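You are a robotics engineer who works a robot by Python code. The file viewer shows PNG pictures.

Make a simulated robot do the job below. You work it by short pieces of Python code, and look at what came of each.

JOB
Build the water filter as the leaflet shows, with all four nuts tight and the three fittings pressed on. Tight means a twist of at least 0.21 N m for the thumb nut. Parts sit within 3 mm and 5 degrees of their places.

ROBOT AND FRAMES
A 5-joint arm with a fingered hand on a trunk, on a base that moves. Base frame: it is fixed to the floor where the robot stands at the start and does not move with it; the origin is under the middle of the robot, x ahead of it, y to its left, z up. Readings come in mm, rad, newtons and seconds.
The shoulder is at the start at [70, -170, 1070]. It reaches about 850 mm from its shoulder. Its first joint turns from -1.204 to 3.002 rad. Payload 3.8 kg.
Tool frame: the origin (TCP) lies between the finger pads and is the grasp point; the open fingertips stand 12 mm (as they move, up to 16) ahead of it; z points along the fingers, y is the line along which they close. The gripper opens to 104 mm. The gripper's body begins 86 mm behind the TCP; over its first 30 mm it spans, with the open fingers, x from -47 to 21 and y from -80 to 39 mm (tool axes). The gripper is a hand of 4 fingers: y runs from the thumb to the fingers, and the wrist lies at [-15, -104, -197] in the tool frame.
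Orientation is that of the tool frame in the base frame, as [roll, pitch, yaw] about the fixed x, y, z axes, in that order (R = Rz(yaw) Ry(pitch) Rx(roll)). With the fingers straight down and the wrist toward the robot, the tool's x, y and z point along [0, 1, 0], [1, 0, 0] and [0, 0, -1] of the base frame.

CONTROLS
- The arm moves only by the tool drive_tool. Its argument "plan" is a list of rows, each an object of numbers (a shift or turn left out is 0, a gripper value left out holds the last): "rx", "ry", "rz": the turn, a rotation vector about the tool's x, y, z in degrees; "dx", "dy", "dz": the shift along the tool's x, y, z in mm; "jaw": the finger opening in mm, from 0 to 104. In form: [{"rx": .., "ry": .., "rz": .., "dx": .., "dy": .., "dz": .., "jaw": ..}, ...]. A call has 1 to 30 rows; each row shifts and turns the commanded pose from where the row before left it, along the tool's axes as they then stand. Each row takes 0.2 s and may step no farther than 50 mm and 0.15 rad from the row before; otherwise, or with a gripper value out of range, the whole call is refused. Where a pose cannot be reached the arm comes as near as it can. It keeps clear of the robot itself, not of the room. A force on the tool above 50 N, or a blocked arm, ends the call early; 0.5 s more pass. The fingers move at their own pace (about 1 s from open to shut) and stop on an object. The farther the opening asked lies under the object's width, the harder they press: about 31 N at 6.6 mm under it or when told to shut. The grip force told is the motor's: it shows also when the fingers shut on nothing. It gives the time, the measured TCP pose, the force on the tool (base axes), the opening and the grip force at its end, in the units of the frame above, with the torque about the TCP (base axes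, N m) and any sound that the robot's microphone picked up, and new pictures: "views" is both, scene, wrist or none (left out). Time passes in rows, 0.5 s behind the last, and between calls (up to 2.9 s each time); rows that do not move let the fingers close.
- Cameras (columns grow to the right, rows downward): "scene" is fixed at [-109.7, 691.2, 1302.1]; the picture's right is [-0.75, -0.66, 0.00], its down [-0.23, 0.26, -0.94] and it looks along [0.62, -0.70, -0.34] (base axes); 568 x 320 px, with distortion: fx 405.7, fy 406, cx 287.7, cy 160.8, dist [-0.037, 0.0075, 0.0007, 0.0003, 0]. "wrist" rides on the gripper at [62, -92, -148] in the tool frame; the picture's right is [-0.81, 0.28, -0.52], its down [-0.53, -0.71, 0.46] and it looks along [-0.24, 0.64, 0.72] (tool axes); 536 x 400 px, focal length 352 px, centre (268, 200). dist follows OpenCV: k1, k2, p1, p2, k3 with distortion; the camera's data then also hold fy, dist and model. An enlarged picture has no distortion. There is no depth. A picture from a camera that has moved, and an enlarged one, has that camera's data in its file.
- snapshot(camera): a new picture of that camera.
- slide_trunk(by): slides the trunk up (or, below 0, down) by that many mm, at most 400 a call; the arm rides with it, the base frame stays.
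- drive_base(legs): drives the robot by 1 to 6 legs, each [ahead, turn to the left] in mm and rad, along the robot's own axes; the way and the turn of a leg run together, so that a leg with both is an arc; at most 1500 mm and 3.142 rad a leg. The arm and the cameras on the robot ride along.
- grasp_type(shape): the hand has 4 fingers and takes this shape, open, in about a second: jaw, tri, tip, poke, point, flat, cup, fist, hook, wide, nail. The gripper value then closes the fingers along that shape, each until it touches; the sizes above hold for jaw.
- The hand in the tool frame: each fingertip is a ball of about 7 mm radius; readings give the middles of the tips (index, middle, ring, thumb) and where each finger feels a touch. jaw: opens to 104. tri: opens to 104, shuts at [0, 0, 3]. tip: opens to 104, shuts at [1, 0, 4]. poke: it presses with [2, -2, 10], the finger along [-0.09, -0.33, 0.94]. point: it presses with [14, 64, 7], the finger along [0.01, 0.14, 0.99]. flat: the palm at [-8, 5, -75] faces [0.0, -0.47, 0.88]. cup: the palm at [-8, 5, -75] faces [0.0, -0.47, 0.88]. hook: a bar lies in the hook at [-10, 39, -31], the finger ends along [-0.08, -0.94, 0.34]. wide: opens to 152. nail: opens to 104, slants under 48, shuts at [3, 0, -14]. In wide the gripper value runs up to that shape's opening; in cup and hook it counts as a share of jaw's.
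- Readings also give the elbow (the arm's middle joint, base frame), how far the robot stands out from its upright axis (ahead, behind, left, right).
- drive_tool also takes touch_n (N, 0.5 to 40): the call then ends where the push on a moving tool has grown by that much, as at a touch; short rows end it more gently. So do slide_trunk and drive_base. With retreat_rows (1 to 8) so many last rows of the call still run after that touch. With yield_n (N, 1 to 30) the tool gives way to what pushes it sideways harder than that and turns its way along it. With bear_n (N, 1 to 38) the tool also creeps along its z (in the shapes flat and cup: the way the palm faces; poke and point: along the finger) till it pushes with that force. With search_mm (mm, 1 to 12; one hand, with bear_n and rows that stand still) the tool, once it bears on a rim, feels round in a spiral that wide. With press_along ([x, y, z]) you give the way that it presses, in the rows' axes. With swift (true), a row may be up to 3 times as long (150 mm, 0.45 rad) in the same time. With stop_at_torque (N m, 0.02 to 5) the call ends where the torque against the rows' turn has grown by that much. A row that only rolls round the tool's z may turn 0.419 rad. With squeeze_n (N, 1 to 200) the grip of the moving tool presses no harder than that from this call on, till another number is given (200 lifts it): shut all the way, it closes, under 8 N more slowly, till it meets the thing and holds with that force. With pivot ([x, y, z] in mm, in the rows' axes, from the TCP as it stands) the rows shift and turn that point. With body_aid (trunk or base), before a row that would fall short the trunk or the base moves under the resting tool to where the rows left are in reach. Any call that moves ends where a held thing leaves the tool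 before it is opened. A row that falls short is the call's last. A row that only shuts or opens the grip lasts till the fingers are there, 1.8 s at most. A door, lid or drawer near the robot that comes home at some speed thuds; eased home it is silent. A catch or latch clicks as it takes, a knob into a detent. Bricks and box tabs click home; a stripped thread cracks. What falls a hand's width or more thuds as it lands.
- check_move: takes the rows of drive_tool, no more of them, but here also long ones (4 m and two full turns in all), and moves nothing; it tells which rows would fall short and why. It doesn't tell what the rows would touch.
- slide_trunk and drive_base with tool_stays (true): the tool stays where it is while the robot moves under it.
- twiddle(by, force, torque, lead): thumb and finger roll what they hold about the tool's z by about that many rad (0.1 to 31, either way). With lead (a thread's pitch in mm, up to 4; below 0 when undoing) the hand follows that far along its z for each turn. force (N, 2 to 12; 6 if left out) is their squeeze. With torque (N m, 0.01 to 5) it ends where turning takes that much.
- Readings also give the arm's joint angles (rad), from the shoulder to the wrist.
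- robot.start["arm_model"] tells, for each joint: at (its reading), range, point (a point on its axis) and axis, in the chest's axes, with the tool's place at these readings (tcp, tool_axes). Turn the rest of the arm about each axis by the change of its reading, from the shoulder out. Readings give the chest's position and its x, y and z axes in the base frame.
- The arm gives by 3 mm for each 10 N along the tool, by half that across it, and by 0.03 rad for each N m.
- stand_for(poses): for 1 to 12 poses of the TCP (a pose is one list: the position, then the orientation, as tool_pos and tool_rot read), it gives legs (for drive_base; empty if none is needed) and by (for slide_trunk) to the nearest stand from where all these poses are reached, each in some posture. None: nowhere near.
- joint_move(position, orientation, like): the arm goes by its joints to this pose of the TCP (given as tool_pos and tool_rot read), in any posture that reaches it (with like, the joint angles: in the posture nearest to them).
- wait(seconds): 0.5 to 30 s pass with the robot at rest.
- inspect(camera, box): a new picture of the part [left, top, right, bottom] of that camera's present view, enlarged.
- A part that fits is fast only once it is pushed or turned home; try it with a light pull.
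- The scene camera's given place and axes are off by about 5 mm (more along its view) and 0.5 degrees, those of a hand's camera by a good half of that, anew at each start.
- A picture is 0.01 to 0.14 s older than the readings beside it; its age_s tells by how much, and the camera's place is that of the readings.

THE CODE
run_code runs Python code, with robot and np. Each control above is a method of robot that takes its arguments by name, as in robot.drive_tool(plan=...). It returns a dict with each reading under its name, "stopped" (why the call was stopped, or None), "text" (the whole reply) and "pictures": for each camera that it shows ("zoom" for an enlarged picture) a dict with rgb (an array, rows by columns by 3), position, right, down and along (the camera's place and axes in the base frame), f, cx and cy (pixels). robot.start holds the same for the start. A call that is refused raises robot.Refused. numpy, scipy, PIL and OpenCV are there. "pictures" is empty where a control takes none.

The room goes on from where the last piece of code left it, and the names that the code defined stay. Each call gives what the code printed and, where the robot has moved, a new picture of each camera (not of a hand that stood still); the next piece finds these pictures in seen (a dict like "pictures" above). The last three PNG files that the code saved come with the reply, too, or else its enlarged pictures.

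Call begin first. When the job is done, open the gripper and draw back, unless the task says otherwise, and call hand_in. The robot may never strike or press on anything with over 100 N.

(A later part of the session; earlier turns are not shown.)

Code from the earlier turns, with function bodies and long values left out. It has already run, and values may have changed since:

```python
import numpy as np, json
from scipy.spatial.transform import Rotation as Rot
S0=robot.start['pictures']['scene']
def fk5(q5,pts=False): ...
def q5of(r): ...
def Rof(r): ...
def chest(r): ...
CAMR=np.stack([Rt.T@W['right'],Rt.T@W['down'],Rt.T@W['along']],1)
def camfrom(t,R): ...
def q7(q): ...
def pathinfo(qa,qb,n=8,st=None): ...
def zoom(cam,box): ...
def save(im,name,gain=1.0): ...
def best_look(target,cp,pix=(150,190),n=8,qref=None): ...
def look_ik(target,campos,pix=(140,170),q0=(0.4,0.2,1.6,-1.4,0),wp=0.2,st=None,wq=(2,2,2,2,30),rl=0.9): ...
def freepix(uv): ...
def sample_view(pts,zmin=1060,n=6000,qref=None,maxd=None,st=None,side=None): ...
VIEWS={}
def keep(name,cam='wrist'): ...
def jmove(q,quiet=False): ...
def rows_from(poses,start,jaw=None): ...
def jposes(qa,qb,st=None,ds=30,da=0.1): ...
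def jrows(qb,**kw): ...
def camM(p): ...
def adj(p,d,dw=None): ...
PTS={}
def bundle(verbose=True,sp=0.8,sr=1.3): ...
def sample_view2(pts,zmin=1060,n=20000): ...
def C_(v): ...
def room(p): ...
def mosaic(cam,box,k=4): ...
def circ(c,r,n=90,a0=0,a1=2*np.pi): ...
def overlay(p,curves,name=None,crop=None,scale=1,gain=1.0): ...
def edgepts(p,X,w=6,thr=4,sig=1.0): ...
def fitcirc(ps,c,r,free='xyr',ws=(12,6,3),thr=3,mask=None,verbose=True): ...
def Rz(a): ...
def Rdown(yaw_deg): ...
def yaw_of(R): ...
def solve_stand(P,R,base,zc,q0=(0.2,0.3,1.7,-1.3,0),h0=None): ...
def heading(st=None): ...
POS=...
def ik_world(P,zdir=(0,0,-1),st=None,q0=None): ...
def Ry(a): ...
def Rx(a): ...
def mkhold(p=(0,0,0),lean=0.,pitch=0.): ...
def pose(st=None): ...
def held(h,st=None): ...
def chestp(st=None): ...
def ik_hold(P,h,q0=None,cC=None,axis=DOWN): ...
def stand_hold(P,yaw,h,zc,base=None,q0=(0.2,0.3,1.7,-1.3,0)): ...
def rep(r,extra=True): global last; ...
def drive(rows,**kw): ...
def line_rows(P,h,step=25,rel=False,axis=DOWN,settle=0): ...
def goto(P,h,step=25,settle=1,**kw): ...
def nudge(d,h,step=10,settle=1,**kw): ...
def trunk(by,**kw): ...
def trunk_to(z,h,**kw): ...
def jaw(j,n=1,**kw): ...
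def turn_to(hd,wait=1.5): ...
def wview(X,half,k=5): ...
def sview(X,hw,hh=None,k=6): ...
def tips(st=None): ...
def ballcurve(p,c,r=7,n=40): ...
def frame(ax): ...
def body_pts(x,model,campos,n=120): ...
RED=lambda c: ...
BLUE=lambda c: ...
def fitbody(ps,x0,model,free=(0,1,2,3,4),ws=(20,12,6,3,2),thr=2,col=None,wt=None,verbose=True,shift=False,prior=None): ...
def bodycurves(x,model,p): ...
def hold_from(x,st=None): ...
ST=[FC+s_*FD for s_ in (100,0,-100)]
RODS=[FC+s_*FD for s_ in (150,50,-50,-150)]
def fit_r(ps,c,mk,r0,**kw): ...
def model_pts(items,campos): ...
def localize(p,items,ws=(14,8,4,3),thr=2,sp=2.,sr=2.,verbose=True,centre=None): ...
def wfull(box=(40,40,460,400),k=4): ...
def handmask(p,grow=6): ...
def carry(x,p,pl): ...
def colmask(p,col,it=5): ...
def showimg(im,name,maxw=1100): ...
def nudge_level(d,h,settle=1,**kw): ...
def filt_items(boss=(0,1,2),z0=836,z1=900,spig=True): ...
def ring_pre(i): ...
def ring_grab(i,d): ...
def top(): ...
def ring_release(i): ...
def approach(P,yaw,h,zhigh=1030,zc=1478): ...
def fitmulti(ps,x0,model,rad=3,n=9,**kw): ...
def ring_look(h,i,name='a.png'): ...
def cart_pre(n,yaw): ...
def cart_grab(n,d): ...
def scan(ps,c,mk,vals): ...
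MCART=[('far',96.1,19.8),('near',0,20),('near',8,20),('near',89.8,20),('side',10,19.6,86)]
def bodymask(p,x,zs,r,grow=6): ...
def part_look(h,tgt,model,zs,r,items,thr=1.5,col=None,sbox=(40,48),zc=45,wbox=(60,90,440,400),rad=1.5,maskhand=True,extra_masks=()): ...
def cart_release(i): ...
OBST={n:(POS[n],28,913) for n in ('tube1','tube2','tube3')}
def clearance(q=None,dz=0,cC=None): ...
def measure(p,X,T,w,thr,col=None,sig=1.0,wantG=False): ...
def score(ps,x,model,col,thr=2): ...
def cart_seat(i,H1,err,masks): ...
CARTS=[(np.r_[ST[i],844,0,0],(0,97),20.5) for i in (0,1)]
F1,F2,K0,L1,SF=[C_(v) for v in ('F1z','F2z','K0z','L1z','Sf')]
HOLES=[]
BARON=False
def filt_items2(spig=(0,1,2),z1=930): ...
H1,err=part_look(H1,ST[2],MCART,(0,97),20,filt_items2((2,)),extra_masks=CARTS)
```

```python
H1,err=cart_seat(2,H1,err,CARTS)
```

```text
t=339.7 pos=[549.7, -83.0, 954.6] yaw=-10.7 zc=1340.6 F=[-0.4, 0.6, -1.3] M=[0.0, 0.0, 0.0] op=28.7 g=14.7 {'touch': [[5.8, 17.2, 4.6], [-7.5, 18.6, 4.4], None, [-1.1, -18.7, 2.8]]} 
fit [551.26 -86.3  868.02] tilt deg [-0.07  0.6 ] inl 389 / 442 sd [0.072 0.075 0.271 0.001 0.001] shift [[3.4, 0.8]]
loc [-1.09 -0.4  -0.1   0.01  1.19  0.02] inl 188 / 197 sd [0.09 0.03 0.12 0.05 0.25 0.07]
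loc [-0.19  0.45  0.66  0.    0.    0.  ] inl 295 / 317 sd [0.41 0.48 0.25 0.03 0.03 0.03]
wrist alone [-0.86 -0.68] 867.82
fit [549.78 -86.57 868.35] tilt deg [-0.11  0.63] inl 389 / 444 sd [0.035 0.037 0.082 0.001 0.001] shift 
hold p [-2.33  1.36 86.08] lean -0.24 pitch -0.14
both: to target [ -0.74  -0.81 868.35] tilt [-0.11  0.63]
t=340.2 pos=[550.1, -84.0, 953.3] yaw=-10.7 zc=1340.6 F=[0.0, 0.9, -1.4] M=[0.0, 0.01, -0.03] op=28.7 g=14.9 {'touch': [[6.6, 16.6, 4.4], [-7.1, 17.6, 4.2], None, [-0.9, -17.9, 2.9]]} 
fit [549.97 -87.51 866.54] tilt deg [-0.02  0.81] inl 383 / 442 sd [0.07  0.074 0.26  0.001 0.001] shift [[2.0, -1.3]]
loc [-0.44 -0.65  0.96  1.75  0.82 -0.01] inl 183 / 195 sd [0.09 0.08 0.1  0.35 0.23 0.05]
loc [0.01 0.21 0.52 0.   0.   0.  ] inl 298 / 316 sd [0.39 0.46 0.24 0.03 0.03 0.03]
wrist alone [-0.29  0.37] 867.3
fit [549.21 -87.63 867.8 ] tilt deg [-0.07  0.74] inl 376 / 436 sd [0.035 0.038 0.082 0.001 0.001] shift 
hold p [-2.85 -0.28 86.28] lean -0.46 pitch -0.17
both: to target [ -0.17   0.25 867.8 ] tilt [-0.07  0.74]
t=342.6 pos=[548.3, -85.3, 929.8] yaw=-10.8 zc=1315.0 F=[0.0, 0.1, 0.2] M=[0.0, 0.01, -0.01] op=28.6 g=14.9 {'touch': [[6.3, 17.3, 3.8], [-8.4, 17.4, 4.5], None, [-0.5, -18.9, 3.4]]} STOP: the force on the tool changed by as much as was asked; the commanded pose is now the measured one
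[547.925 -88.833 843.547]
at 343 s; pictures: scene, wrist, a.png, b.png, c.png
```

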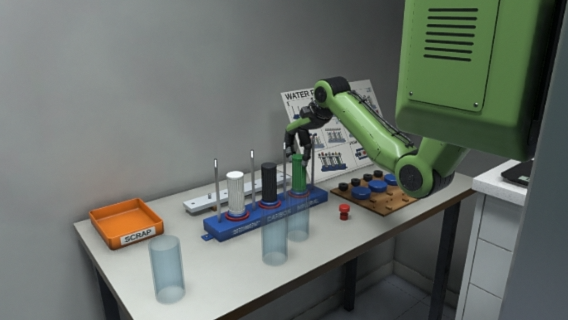

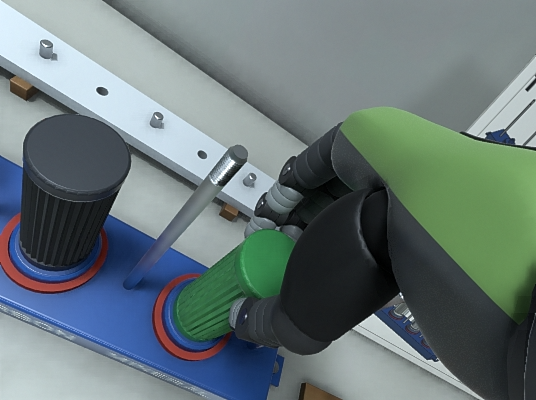

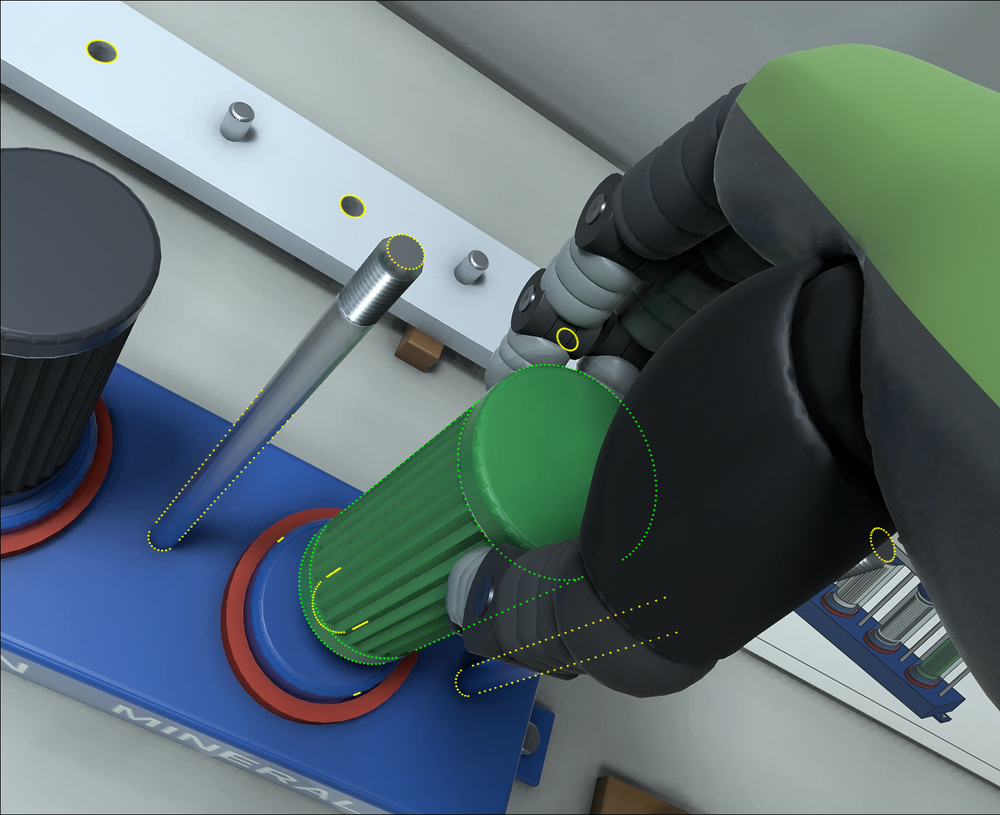

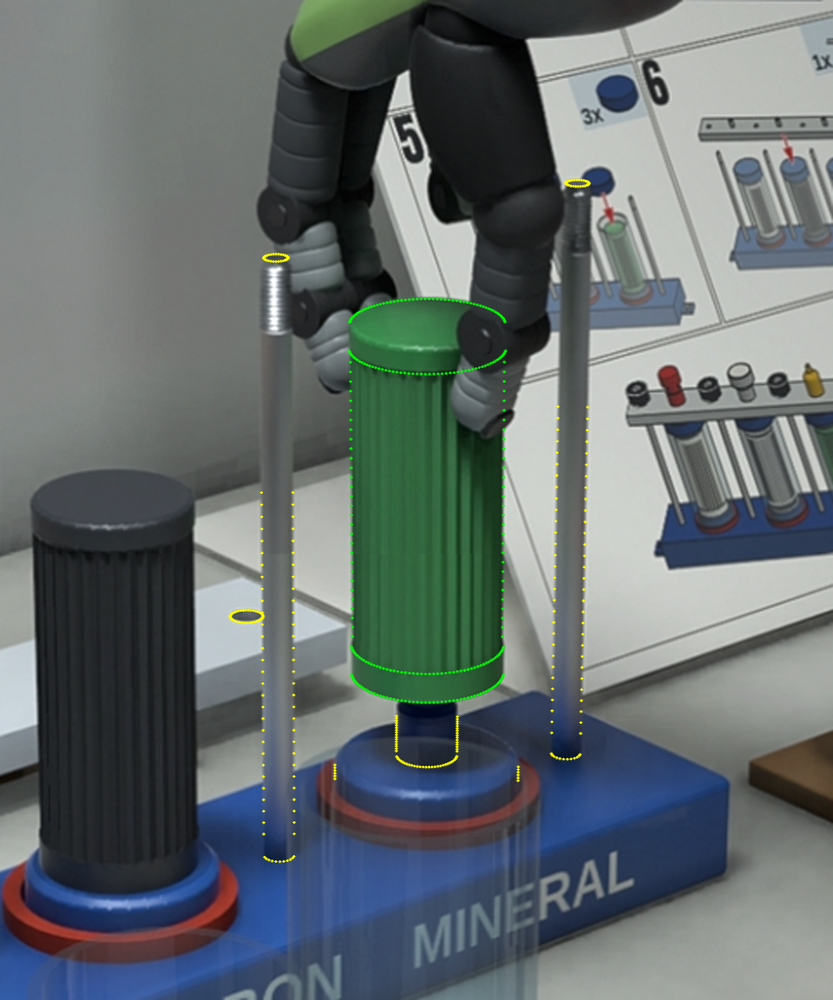

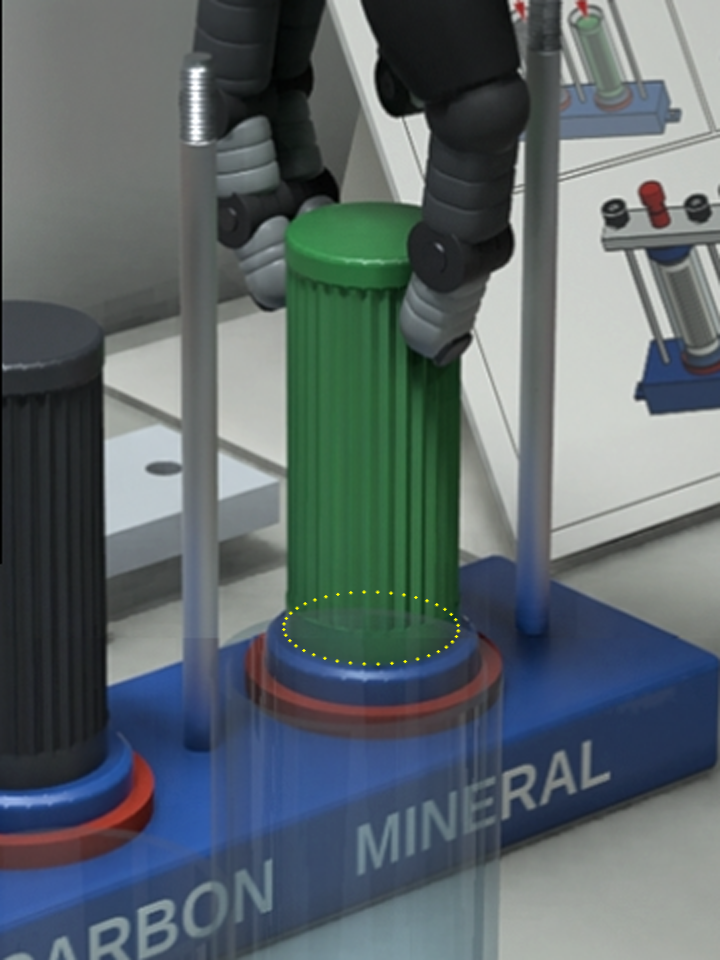

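```python
x=cart_release(2)
HT=mkhold((-0.3,0.8,3.8-14+112.7))
for n in ('tube1','tube2','tube3'):
    OB=OBST.pop(n)
    for yw in (-20,-10,0,10,20,30,40):
        hd,q,e=stand_hold([*POS[n],1002],yw,HT,1478)
        if e<1: print(n,yw,round(hd,1),q,clearance(q,cC=(np.r_[chestp()[0][:2],1478-202],Rz(np.radians(hd))))[:2])
    OBST[n]=OB
```

```text
t=344.1 pos=[548.2, -85.3, 929.4] yaw=-10.8 zc=1315.0 F=[0.3, -0.3, 0.8] M=[0.0, -0.03, 0.01] op=55.9 g=0.1 {'mean force': [-0.04, -0.01, 0.12]} 
t=347.5 pos=[549.5, -84.3, 975.2] yaw=-10.8 zc=1359.1 F=[0.0, 0.3, -0.2] M=[-0.04, -0.02, 0.0] op=55.9 g=0.1  
fit [550.83 -87.74 843.36] tilt deg [0.1  0.04] inl 467 / 521 sd [0.048 0.047 0.165 0.001 0.001] shift [[3.6, -0.4]]
off [-1.786  0.355]
tube1 0 67.6 [-0.123  0.629  2.272 -1.941  1.328] [(39, 'tube2', 'elbow'), (42, 'tube3', 'elbow')]
tube1 10 64.0 [-0.102  0.57   2.276 -1.827  1.104] [(41, 'tube3', 'elbow'), (42, 'tube2', 'elbow')]
tube1 20 58.4 [-0.041  0.448  2.253 -1.726  0.802] [(49, 'tube2', 'elbow'), (53, 'tube3', 'elbow')]
tube1 30 50.4 [ 0.055  0.248  2.194 -1.649  0.42 ] [(69, 'tube2', 'elbow'), (92, 'tube3', 'elbow')]
tube1 40 40.3 [ 0.154  0.003  2.094 -1.602  0.005] [(92, 'tube2', 'forearm'), (111, 'table', 'elbow')]
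tube2 20 18.6 [-0.148 -0.021  2.435 -1.642 -0.034] [(123, 'tube3', 'flange'), (183, 'table', 'elbow')]
tube2 30 6.1 [-0.054 -0.308  2.309 -1.675 -0.527] [(117, 'tube3', 'flange'), (179, 'rod2', 'flange')]
tube3 -20 28.2 [-0.332  0.623  2.483 -1.789  1.16 ] [(108, 'tube2', 'cam'), (164, 'table', 'elbow')]
tube3 -10 20.6 [-0.219  0.43   2.443 -1.697  0.742] [(112, 'tube2', 'cam'), (158, 'table', 'elbow')]
tube3 0 9.4 [-0.075  0.13   2.359 -1.649  0.217] [(117, 'tube2', 'cam'), (164, 'rod3', 'flange')]
tube3 10 -2.6 [ 0.03  -0.16   2.24  -1.642 -0.267] [(124, 'tube2', 'cam'), (157, 'rod3', 'flange')]
tube3 20 -13.0 [ 0.095 -0.371  2.11  -1.669 -0.644] [(132, 'tube2', 'cam'), (149, 'rod3', 'flange')]
at 348 s; pictures: scene, wrist, c.png
```

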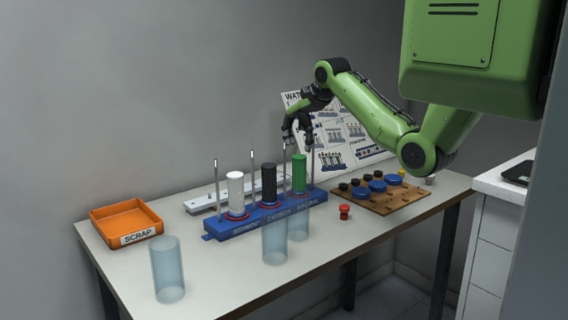

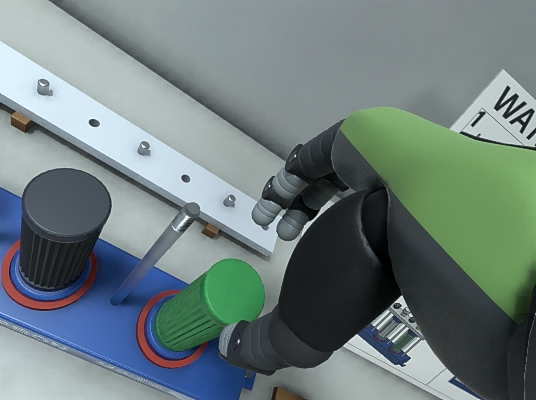

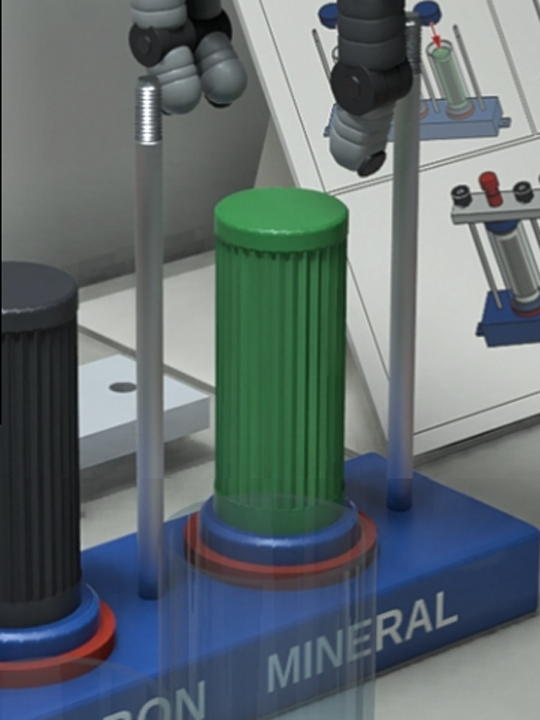

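```python
MTUBE=[('all',112.7,28),('all',112.7,25),('near',0,28),('side',2,28,110)]
def tube_pre(n,yaw):
    approach(POS[n],yaw,HT,zhigh=1002)
    jaw(72)
    trunk_to(835,HT)
    p=wview([*POS[n],880],125,4)
    x=fitmulti([p],[*POS[n],800],MTUBE,rad=1.5,n=5,free=(0,1,2),thr=1.0)
    d=x[:3]-held(HT); print('d',d)
    overlay(p,bodycurves(x,MTUBE,p),'a.png',gain=1.1)
    return d
d=tube_pre('tube3',3)
```

```text
t=349.5 pos=[550.6, -86.2, 1092.6] yaw=-10.8 zc=1479.6 F=[0.2, -0.1, 0.3] M=[0.0, 0.01, 0.02] op=55.9 g=0.1  
t=350.1 pos=[549.9, -84.7, 1104.0] yaw=-10.8 zc=1479.5 F=[0.0, 0.5, -0.6] M=[0.01, 0.0, 0.0] op=55.9 g=0.1  
heading 5.8 [-0.042  0.038  2.33  -1.643  0.063] 0.0
t=353.0 pos=[595.0, 58.9, 1105.0] yaw=3.5 zc=1479.6 F=[0.8, 0.1, -0.3] M=[-0.01, 0.01, -0.04] op=55.9 g=0.1 {'mean force': [-0.07, -0.05, 0.21]} 
  base [-0.8, 173.0, 0.094] heading 5.8
t=355.3 pos=[440.6, 44.1, 1105.5] yaw=3.1 zc=1479.6 F=[0.6, -0.5, 1.2] M=[0.0, 0.0, -0.02] op=55.9 g=0.1  
t=356.0 pos=[441.0, 44.2, 1105.5] yaw=3.1 zc=1479.6 F=[0.0, 0.1, -0.8] M=[0.02, 0.02, 0.04] op=72.2 g=0.1 {'mean force': [0.12, 0.08, -0.11]} 
t=358.6 pos=[441.0, 44.3, 937.3] yaw=3.0 zc=1311.1 F=[-0.6, -0.2, 0.5] M=[0.01, -0.01, -0.01] op=72.5 g=0.0  
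fit [441.49  44.24 799.94] tilt deg [0. 0.] inl 289 / 321 sd [0.045 0.025 0.083] shift 
d [ -0.415   0.704 -34.862]
at 359 s; pictures: scene, wrist, a.png
```

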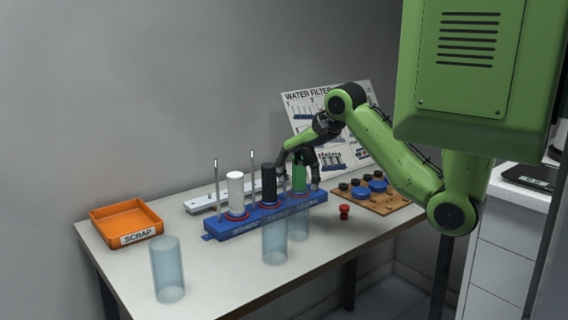

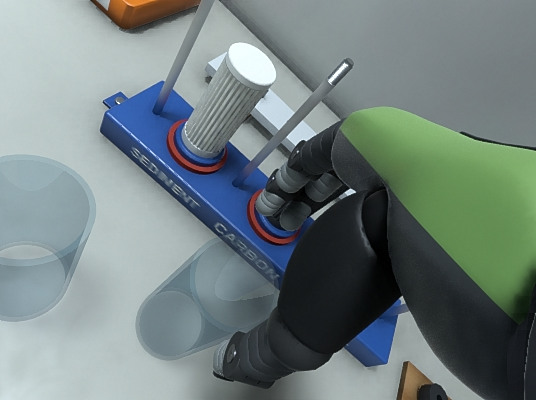

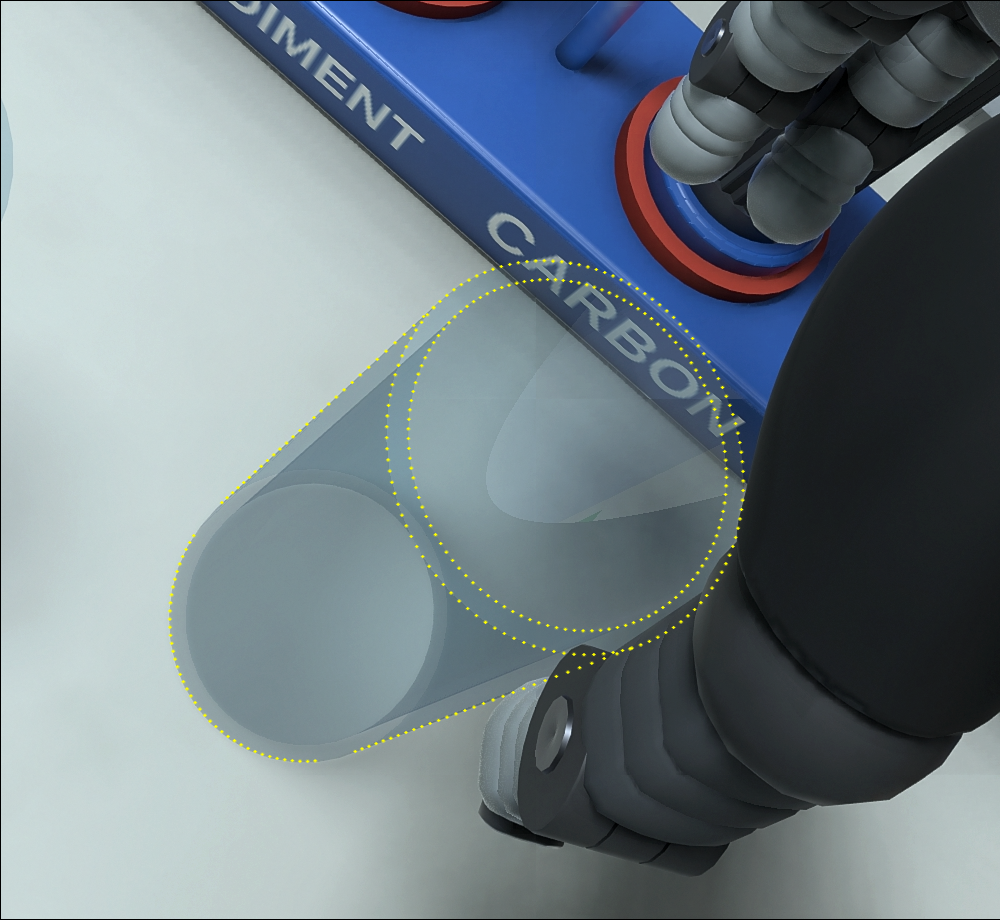

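```python
MTUBE=[('all',112.7,28),('all',112.7,25),('all',0,28),('all',0,25),('side',2,28,110)]
def tube_grab(n,d):
    if np.hypot(*d[:2])>0.9: nudge([d[0],d[1],0],HT)
    trunk(d[2],touch_n=4)
    p=wview([*POS[n],880],125,4); p['mask']=handmask(p)
    x=fitmulti([p],[*POS[n],800],MTUBE,rad=1.5,n=5,free=(0,1,2),thr=1.0)
    d=x[:3]-held(HT); print('d',d)
    if 1.3<np.abs(d[:2]).max()<4: nudge([d[0],d[1],0],HT)
    jaw(35,n=2,squeeze_n=5); jaw(35,n=2,squeeze_n=14)
    trunk(40); OBST.pop(n)
    p=wview(held(HT)+[0,0,80],125,4); p['mask']=handmask(p); s=sview(held(HT)+[0,0,56],30,48)
    x=fitmulti([p,s],held(HT),MTUBE,rad=1.5,n=5,thr=1.0,shift=True)
    overlay(p,bodycurves(x,MTUBE,p),'a.png',gain=1.1); overlay(s,bodycurves(x,MTUBE,s),'b.png',scale=1.7,gain=1.1)
    return hold_from(x)
H1=tube_grab('tube3',d)
```

```text
t=361.3 pos=[440.8, 42.3, 905.0] yaw=3.0 zc=1277.1 F=[-0.2, 0.1, 0.0] M=[0.02, 0.03, 0.02] op=72.5 g=0.2  
fit [440.71  44.88 800.97] tilt deg [0. 0.] inl 264 / 297 sd [0.052 0.024 0.125] shift 
d [-1.196  3.334 -1.535]
t=361.9 pos=[439.2, 47.6, 903.9] yaw=3.7 zc=1277.1 F=[0.3, -0.2, 0.0] M=[-0.03, 0.0, -0.01] op=72.5 g=0.1  
t=363.3 pos=[439.3, 47.7, 903.7] yaw=3.6 zc=1277.1 F=[-0.2, 0.6, -0.2] M=[-0.02, -0.03, 0.01] op=48.8 g=4.9 {'mean force': [0.02, 0.18, 0.01], 'touch': [[7.0, 24.7, 4.1], [-7.2, 25.6, 3.7], None, [-0.2, -29.7, 2.8]]} 
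t=364.1 pos=[439.2, 47.6, 903.8] yaw=3.6 zc=1277.1 F=[-0.3, -0.2, 0.0] M=[0.01, -0.04, 0.05] op=45.9 g=13.8 {'mean force': [-0.23, -0.16, 0.17], 'touch': [[6.8, 24.6, 4.1], [-7.2, 26.5, 4.1], None, [0.4, -28.5, 3.3]]} 
t=365.2 pos=[439.0, 46.6, 942.5] yaw=3.6 zc=1315.4 F=[0.4, -0.3, -0.8] M=[-0.01, 0.01, 0.0] op=45.9 g=14.4 {'touch': [[7.9, 25.4, 4.2], [-7.0, 26.0, 4.5], None, [-0.4, -29.5, 2.9]]} 
fit [437.36  44.23 839.5 ] tilt deg [0.5 0.3] inl 556 / 737 sd [0.052 0.029 0.14  0.    0.   ] shift [[-0.7, 0.9]]
hold p [ -1.96  -1.84 103.  ] lean -0.1 pitch -0.55
at 365 s; pictures: scene, wrist, a.png, b.png
```

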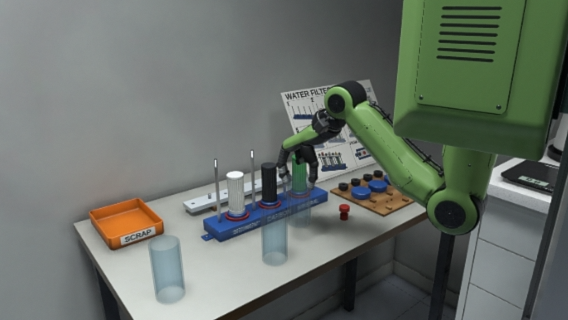

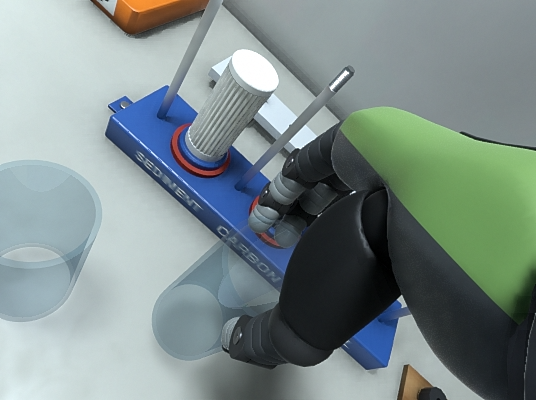

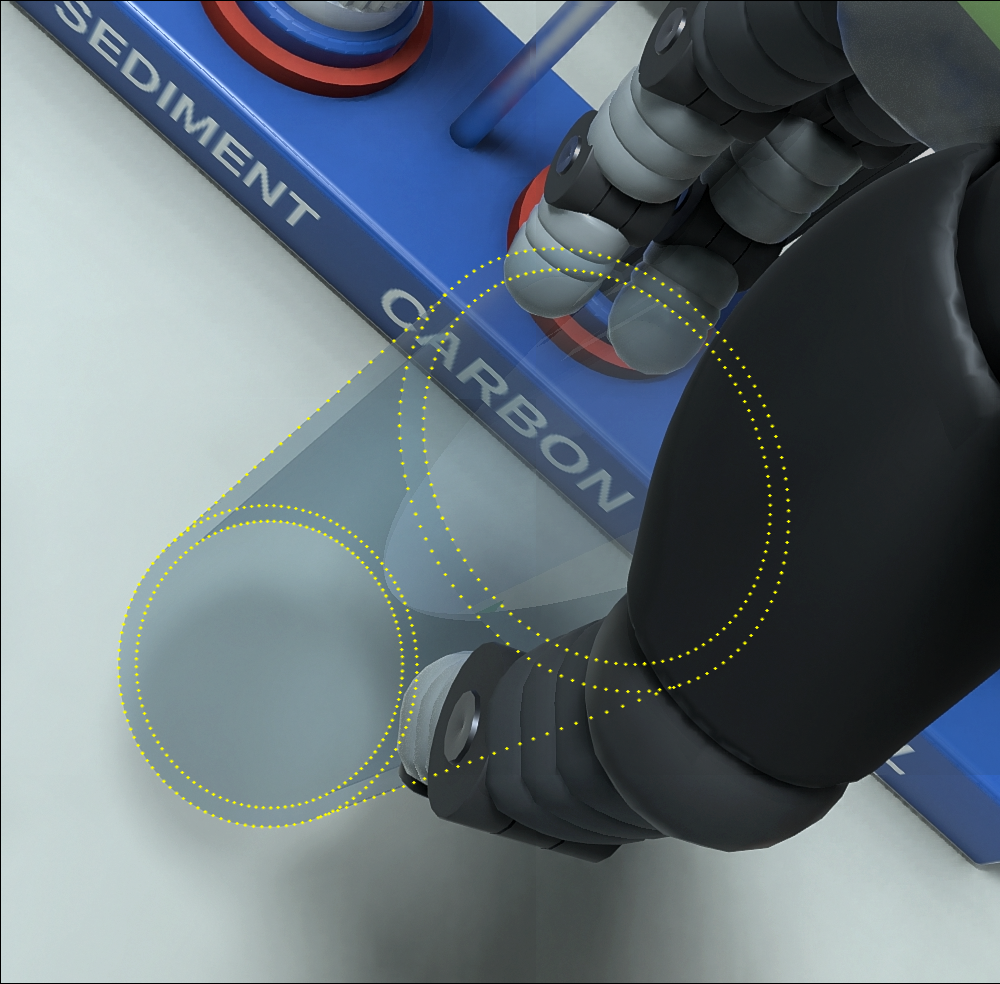

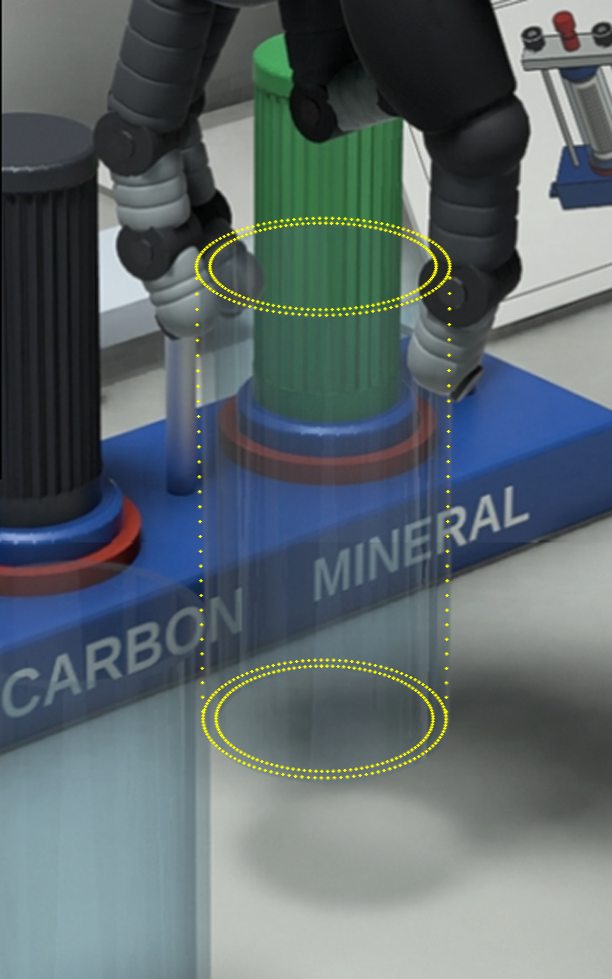

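```python
r=robot.snapshot(camera='wrist'); print({k:v for k,v in r.items() if k!='pictures'}); W=r['pictures']['wrist']
t,R=pose(); print(R.T@(W['position']-t), Rot.from_matrix((R.T@camM(W))@CAMR.T).as_rotvec())
for k in range(4):
    r=robot.drive_tool(plan=[{}],views='wrist'); W=r['pictures']['wrist']; t,R=pose(r); print(t,R.T@(W['position']-t), Rot.from_matrix((R.T@camM(W))@CAMR.T).as_rotvec())
last=r
W=robot.snapshot(camera='wrist')['pictures']['wrist']; print(R.T@(W['position']-t))
W=robot.start['pictures']['wrist']; t,R=pose(robot.start); print(R.T@(W['position']-t))
```

```text
{'stopped': None, 'text': 'taken', 'taken': ''}
[  61.154  -92.962 -149.839] [-0.001 -0.     0.002]
[438.9  46.8 942.9] [  61.155  -92.962 -149.739] [-0.001 -0.     0.002]
[439.   46.8 943. ] [  61.155  -92.962 -149.739] [-0.001 -0.     0.002]
[439.   46.9 943. ] [  61.055  -92.968 -149.739] [-0.001  0.     0.002]
[439.   46.9 943. ] [  61.055  -92.968 -149.739] [-0.001  0.     0.002]
[  61.055  -92.968 -149.739]
[  61.725  -93.914 -147.65 ]
at 366 s; pictures: scene, wrist
```

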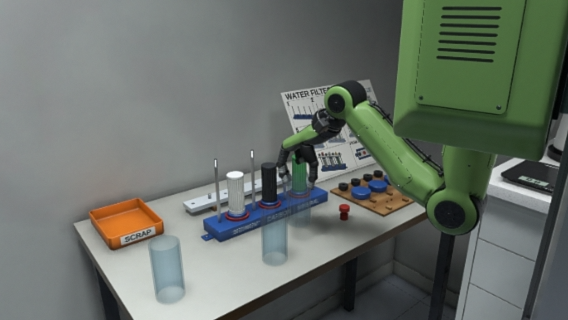

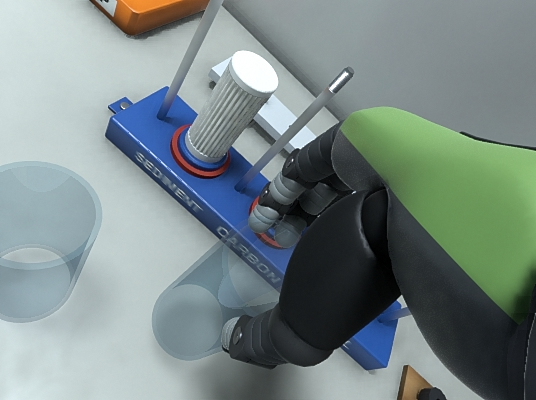

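```python
S=[];SR=[]
for k,v in VIEWS.items():
    if 'st' in v and np.linalg.norm(v['position']-S0['position'])>1 and k not in ('F1z','F2z','B1z'):
        t,R=pose(v['st']); S.append(R.T@(v['position']-t)); SR.append(Rot.from_matrix((R.T@camM(v))@CAMR.T).as_rotvec())
S+=[[61.15,-92.96,-149.8],[61.7,-93.9,-147.65],[62.58,-93.26,-149.1]]
print(np.array(S),np.mean(S,0),np.array(SR)*1000)
# mount from the fingertips seen in the picture
p=wfull((200,150,340,380),6); t,R=pose()
overlay(p,[ballcurve(p,c) for c in tips()],'a.png',gain=1.4);
```

```text
[[  60.081  -91.188 -149.438]
 [  59.906  -94.402 -149.181]
 [  59.86   -92.864 -149.351]
 [  61.364  -93.423 -149.01 ]
 [  61.15   -92.96  -149.8  ]
 [  61.7    -93.9   -147.65 ]
 [  62.58   -93.26  -149.1  ]] [  60.949  -93.143 -149.076] [[-1.237  3.383  3.83 ]
 [-0.167 -0.073  1.188]
 [ 0.738 -0.166  2.853]
 [-1.445 -1.132  3.596]]
at 366 s; pictures: a.png
```

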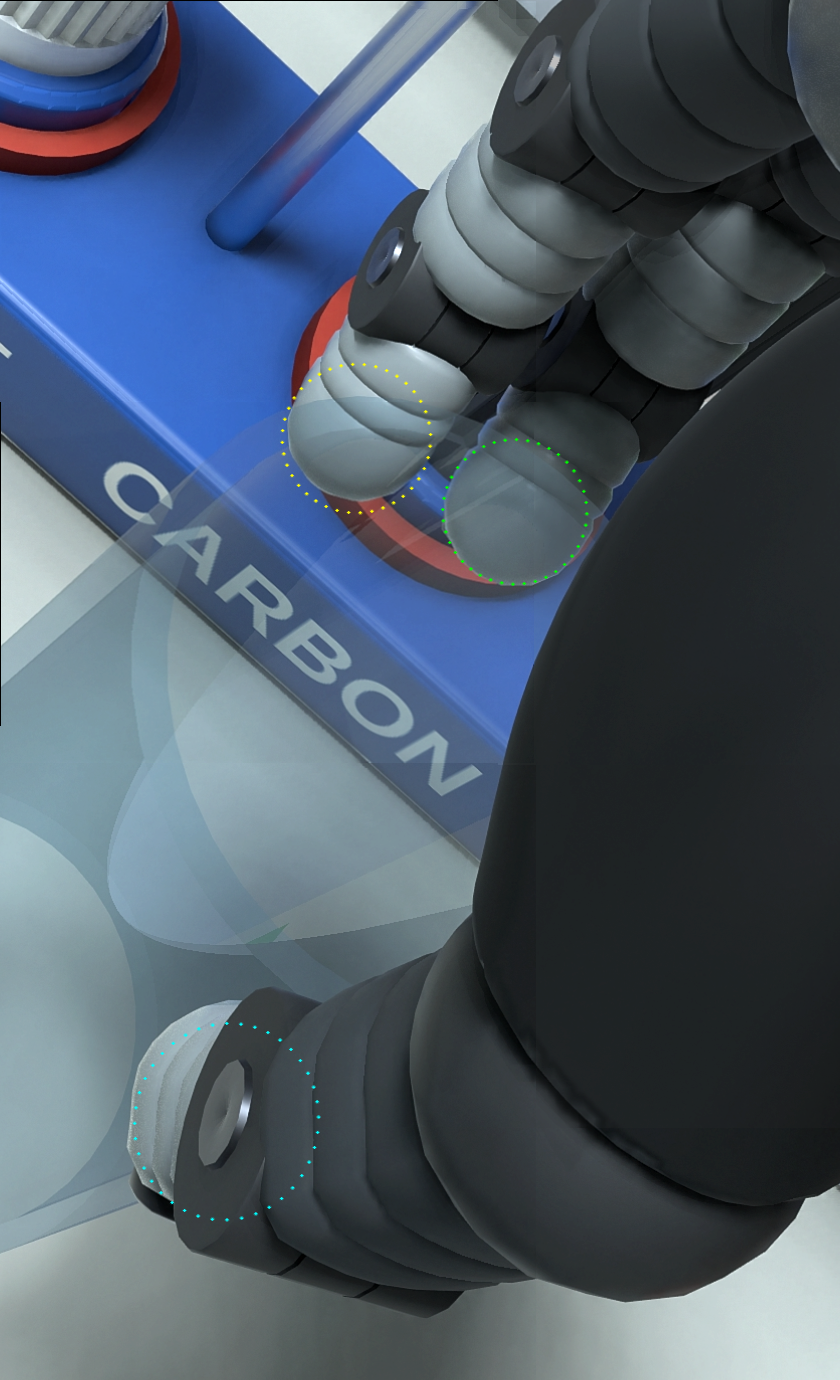

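```python
MP=np.array([61.0,-93.1,-149.1]); U,_,Vt=np.linalg.svd(CAMR); MR=Rot.from_rotvec(np.array([-0.6,0.4,2.2])/1000).as_matrix()@U@Vt
MS=[]
_mosaic=mosaic
def mosaic(cam,box,k=4):
    P=_mosaic(cam,box,k)
    if cam=='wrist':
        t,R=pose(); MS.append(np.r_[R.T@(P['position']-t),1000*Rot.from_matrix(R.T@camM(P)@MR.T).as_rotvec()])
        M=R@MR; P.update(position=t+R@MP,right=M[:,0],down=M[:,1],along=M[:,2])
    return P
approach(ST[2],-11,H1,zhigh=1002)
trunk_to(955,H1,touch_n=3)
CARTS=[(np.r_[ST[i],844,0,0],(0,97),20.5) for i in (0,1,2)]
H1,err=part_look(H1,ST[2],MTUBE,(0,113),28,filt_items2(()),thr=1.0,extra_masks=CARTS,sbox=(40,75),zc=10)
```

```text
t=369.0 pos=[437.7, 45.8, 1104.5] yaw=3.6 zc=1477.3 F=[0.8, 0.6, 0.0] M=[-0.03, 0.01, -0.01] op=45.8 g=14.4 {'touch': [[7.3, 25.3, 3.8], [-6.2, 26.1, 4.2], None, [-0.4, -28.7, 2.9]]} 
heading -8.9 [ 0.368  0.021  1.777 -1.49   0.036] 0.0
t=371.9 pos=[395.1, -58.5, 1105.3] yaw=-10.9 zc=1477.4 F=[-0.7, -0.5, -0.1] M=[0.03, 0.05, 0.03] op=46.4 g=14.0 {'mean force': [0.17, -0.02, -0.55], 'touch': [[7.3, 25.6, 4.0], [-7.4, 26.0, 4.2], None, [0.1, -29.3, 3.0]]} 
  base [2.1, 168.9, -0.15] heading -8.7
t=373.9 pos=[549.8, -85.0, 1106.4] yaw=-11.6 zc=1478.9 F=[-0.1, 0.5, -1.5] M=[0.01, -0.01, 0.0] op=46.4 g=14.2 {'touch': [[6.5, 25.6, 4.1], [-6.8, 25.9, 4.4], None, [0.1, -28.9, 3.2]]} 
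t=377.4 pos=[549.7, -85.7, 1057.0] yaw=-11.6 zc=1429.5 F=[-0.7, -0.4, -0.9] M=[0.01, 0.03, -0.01] op=46.2 g=14.0 {'touch': [[7.4, 24.8, 4.2], [-6.4, 25.6, 3.9], None, [0.0, -29.5, 3.4]]} 
fit [548.36 -86.78 953.46] tilt deg [-0.34 -0.24] inl 755 / 889 sd [0.034 0.033 0.091 0.    0.   ] shift [[-1.4, -0.7]]
loc [ 0.94  0.2   0.04  0.   -0.01  0.02] inl 185 / 196 sd [0.09 0.04 0.18 0.05 0.06 0.07]
loc [0.08 0.16 0.37 0.   0.   0.  ] inl 224 / 241 sd [0.4  0.47 0.24 0.02 0.03 0.03]
wrist alone [-0.26 -0.8 ] 953.49
fit [549.19 -86.48 953.89] tilt deg [-0.39 -0.23] inl 759 / 889 sd [0.028 0.027 0.046 0.    0.   ] shift 
hold p [ -1.76  -2.33 103.12] lean 0.02 pitch -0.27
both: to target [ -0.14  -0.9  953.89] tilt [-0.39 -0.23]
at 377 s; pictures: scene, wrist, a.png, b.png
```

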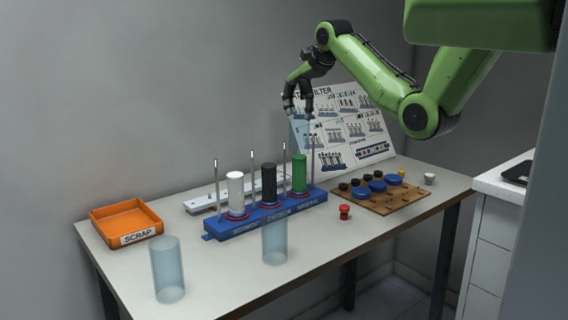

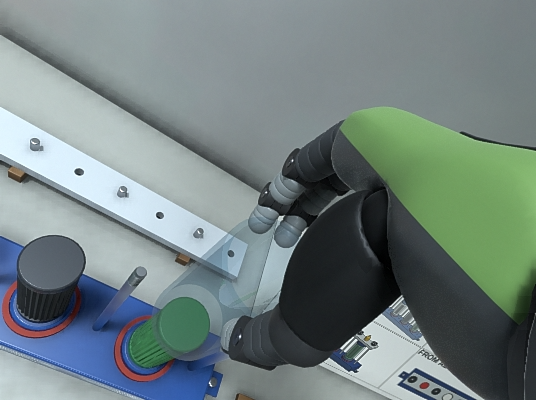

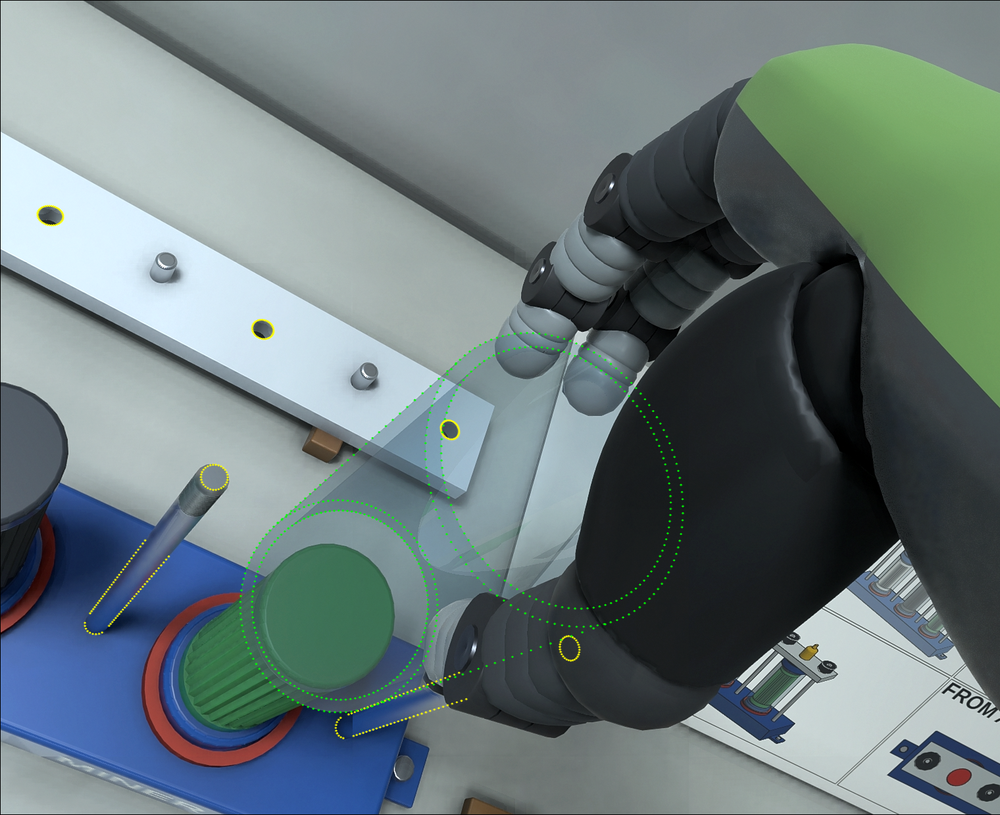

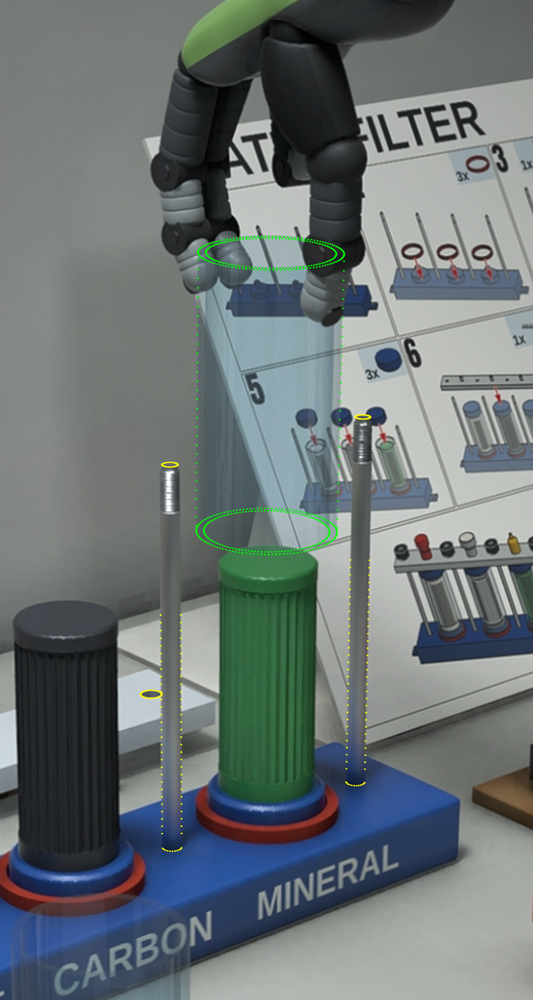

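```python
nudge([err[0],err[1],0],H1)
trunk(851-err[2],touch_n=3)
H1,err=part_look(H1,ST[2],MTUBE,(0,113),28,filt_items2(()),thr=1.0,extra_masks=CARTS,sbox=(40,52),zc=55)
```

```text
t=378.1 pos=[549.4, -85.8, 1056.8] yaw=-11.6 zc=1429.5 F=[0.1, -0.2, -0.7] M=[0.0, -0.02, 0.02] op=46.2 g=14.1 {'touch': [[7.3, 25.3, 4.3], [-6.9, 26.2, 4.3], None, [-0.7, -29.0, 3.1]]} 
t=385.0 pos=[550.2, -86.5, 954.7] yaw=-11.6 zc=1331.0 F=[0.7, 0.1, -0.7] M=[0.0, 0.0, 0.0] op=46.2 g=13.8 {'touch': [[6.5, 25.5, 3.9], [-7.3, 26.1, 4.1], None, [0.0, -28.8, 2.9]]} 
fit [548.84 -87.66 851.38] tilt deg [-0.39 -0.16] inl 675 / 770 sd [0.036 0.034 0.097 0.    0.   ] shift [[-1.1, 0.7]]
loc [ 0.76  0.17 -0.38 -0.01  0.02  0.01] inl 177 / 185 sd [0.08 0.03 0.11 0.05 0.07 0.05]
loc [0.02 0.23 0.4  0.   0.   0.  ] inl 230 / 242 sd [0.4  0.47 0.24 0.03 0.03 0.03]
wrist alone [-0.55  0.12] 850.99
fit [549.56 -87.46 851.16] tilt deg [-0.42 -0.16] inl 675 / 770 sd [0.03  0.029 0.052 0.    0.   ] shift 
hold p [ -1.8   -2.24 103.13] lean 0.01 pitch -0.23
both: to target [ -0.51   0.08 851.16] tilt [-0.42 -0.16]
at 385 s; pictures: scene, wrist, a.png, b.png
```

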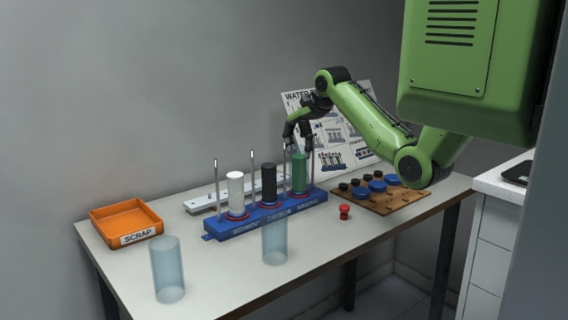

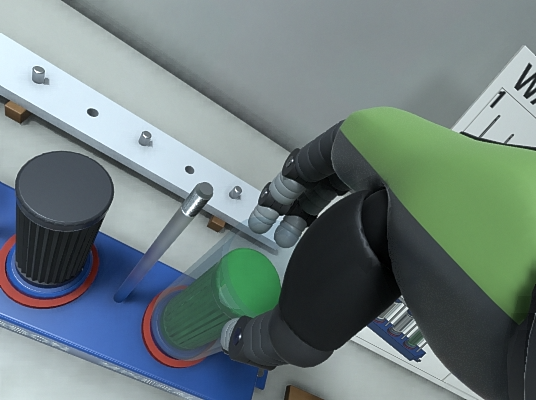

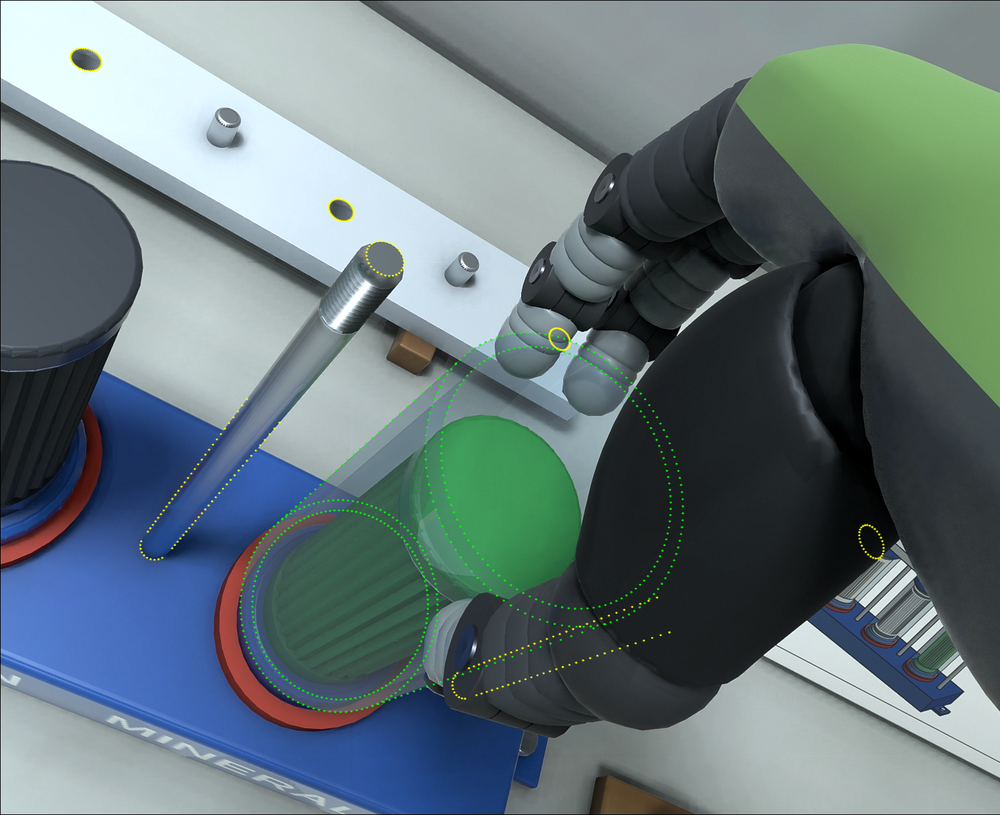

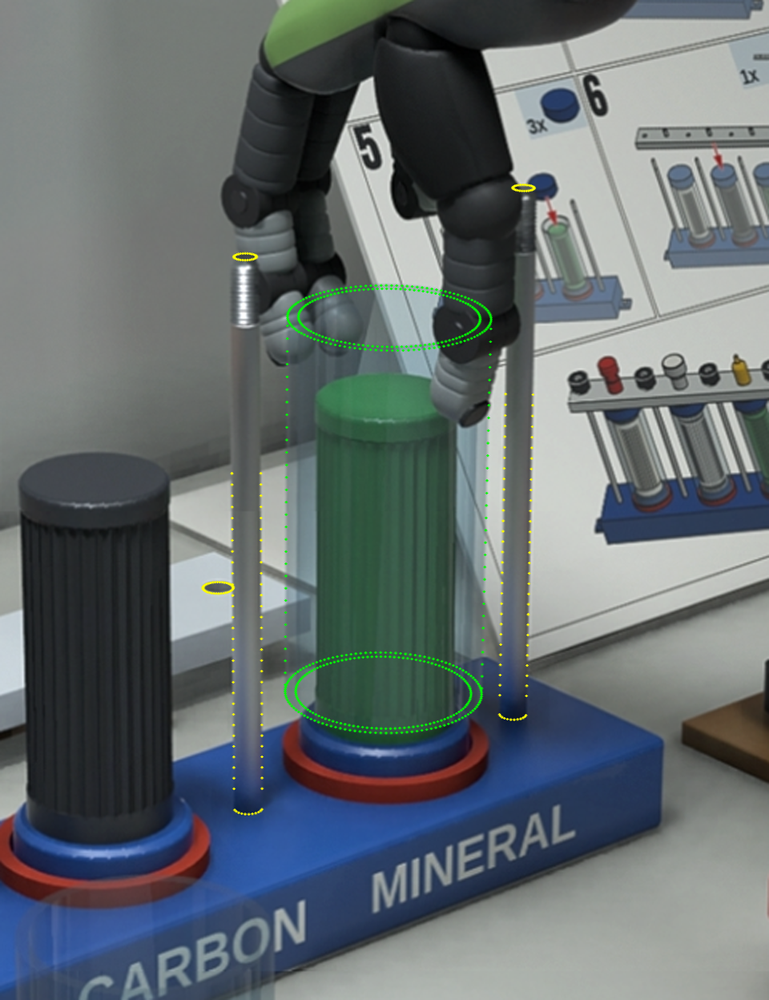

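```python
trunk(832-err[2],touch_n=4)
H1,err=part_look(H1,ST[2],MTUBE,(0,113),28,filt_items2(()),thr=1.0,extra_masks=CARTS,sbox=(40,52),zc=55)
```

```text
t=387.1 pos=[551.4, -86.0, 939.3] yaw=-11.6 zc=1310.8 F=[-0.3, 0.1, 2.5] M=[0.02, 0.01, -0.01] op=46.2 g=13.7 {'touch': [[6.7, 24.2, 3.5], [-7.4, 25.3, 4.0], None, [0.0, -29.3, 3.0]]} STOP: the force on the tool changed by as much as was asked; the commanded pose is now the measured one
fit [549.57 -87.42 836.2 ] tilt deg [-0.11 -0.04] inl 607 / 758 sd [0.035 0.033 0.095 0.    0.   ] shift [[0.4, 0.6]]
loc [ 0.22 -0.15 -0.27 -0.    0.95  0.01] inl 181 / 186 sd [0.09 0.03 0.1  0.05 0.23 0.05]
loc [ 0.26 -0.02  0.25  0.    0.    0.  ] inl 236 / 247 sd [0.39 0.46 0.23 0.02 0.03 0.03]
wrist alone [-0.51  0.2 ] 835.87
fit [549.53 -87.53 836.01] tilt deg [-0.09 -0.04] inl 613 / 760 sd [0.03  0.03  0.058 0.    0.   ] shift 
hold p [ -2.14  -2.63 102.92] lean -0.16 pitch -0.47
both: to target [ -0.48   0.15 836.01] tilt [-0.09 -0.04]
at 387 s; pictures: scene, wrist, a.png, b.png
```

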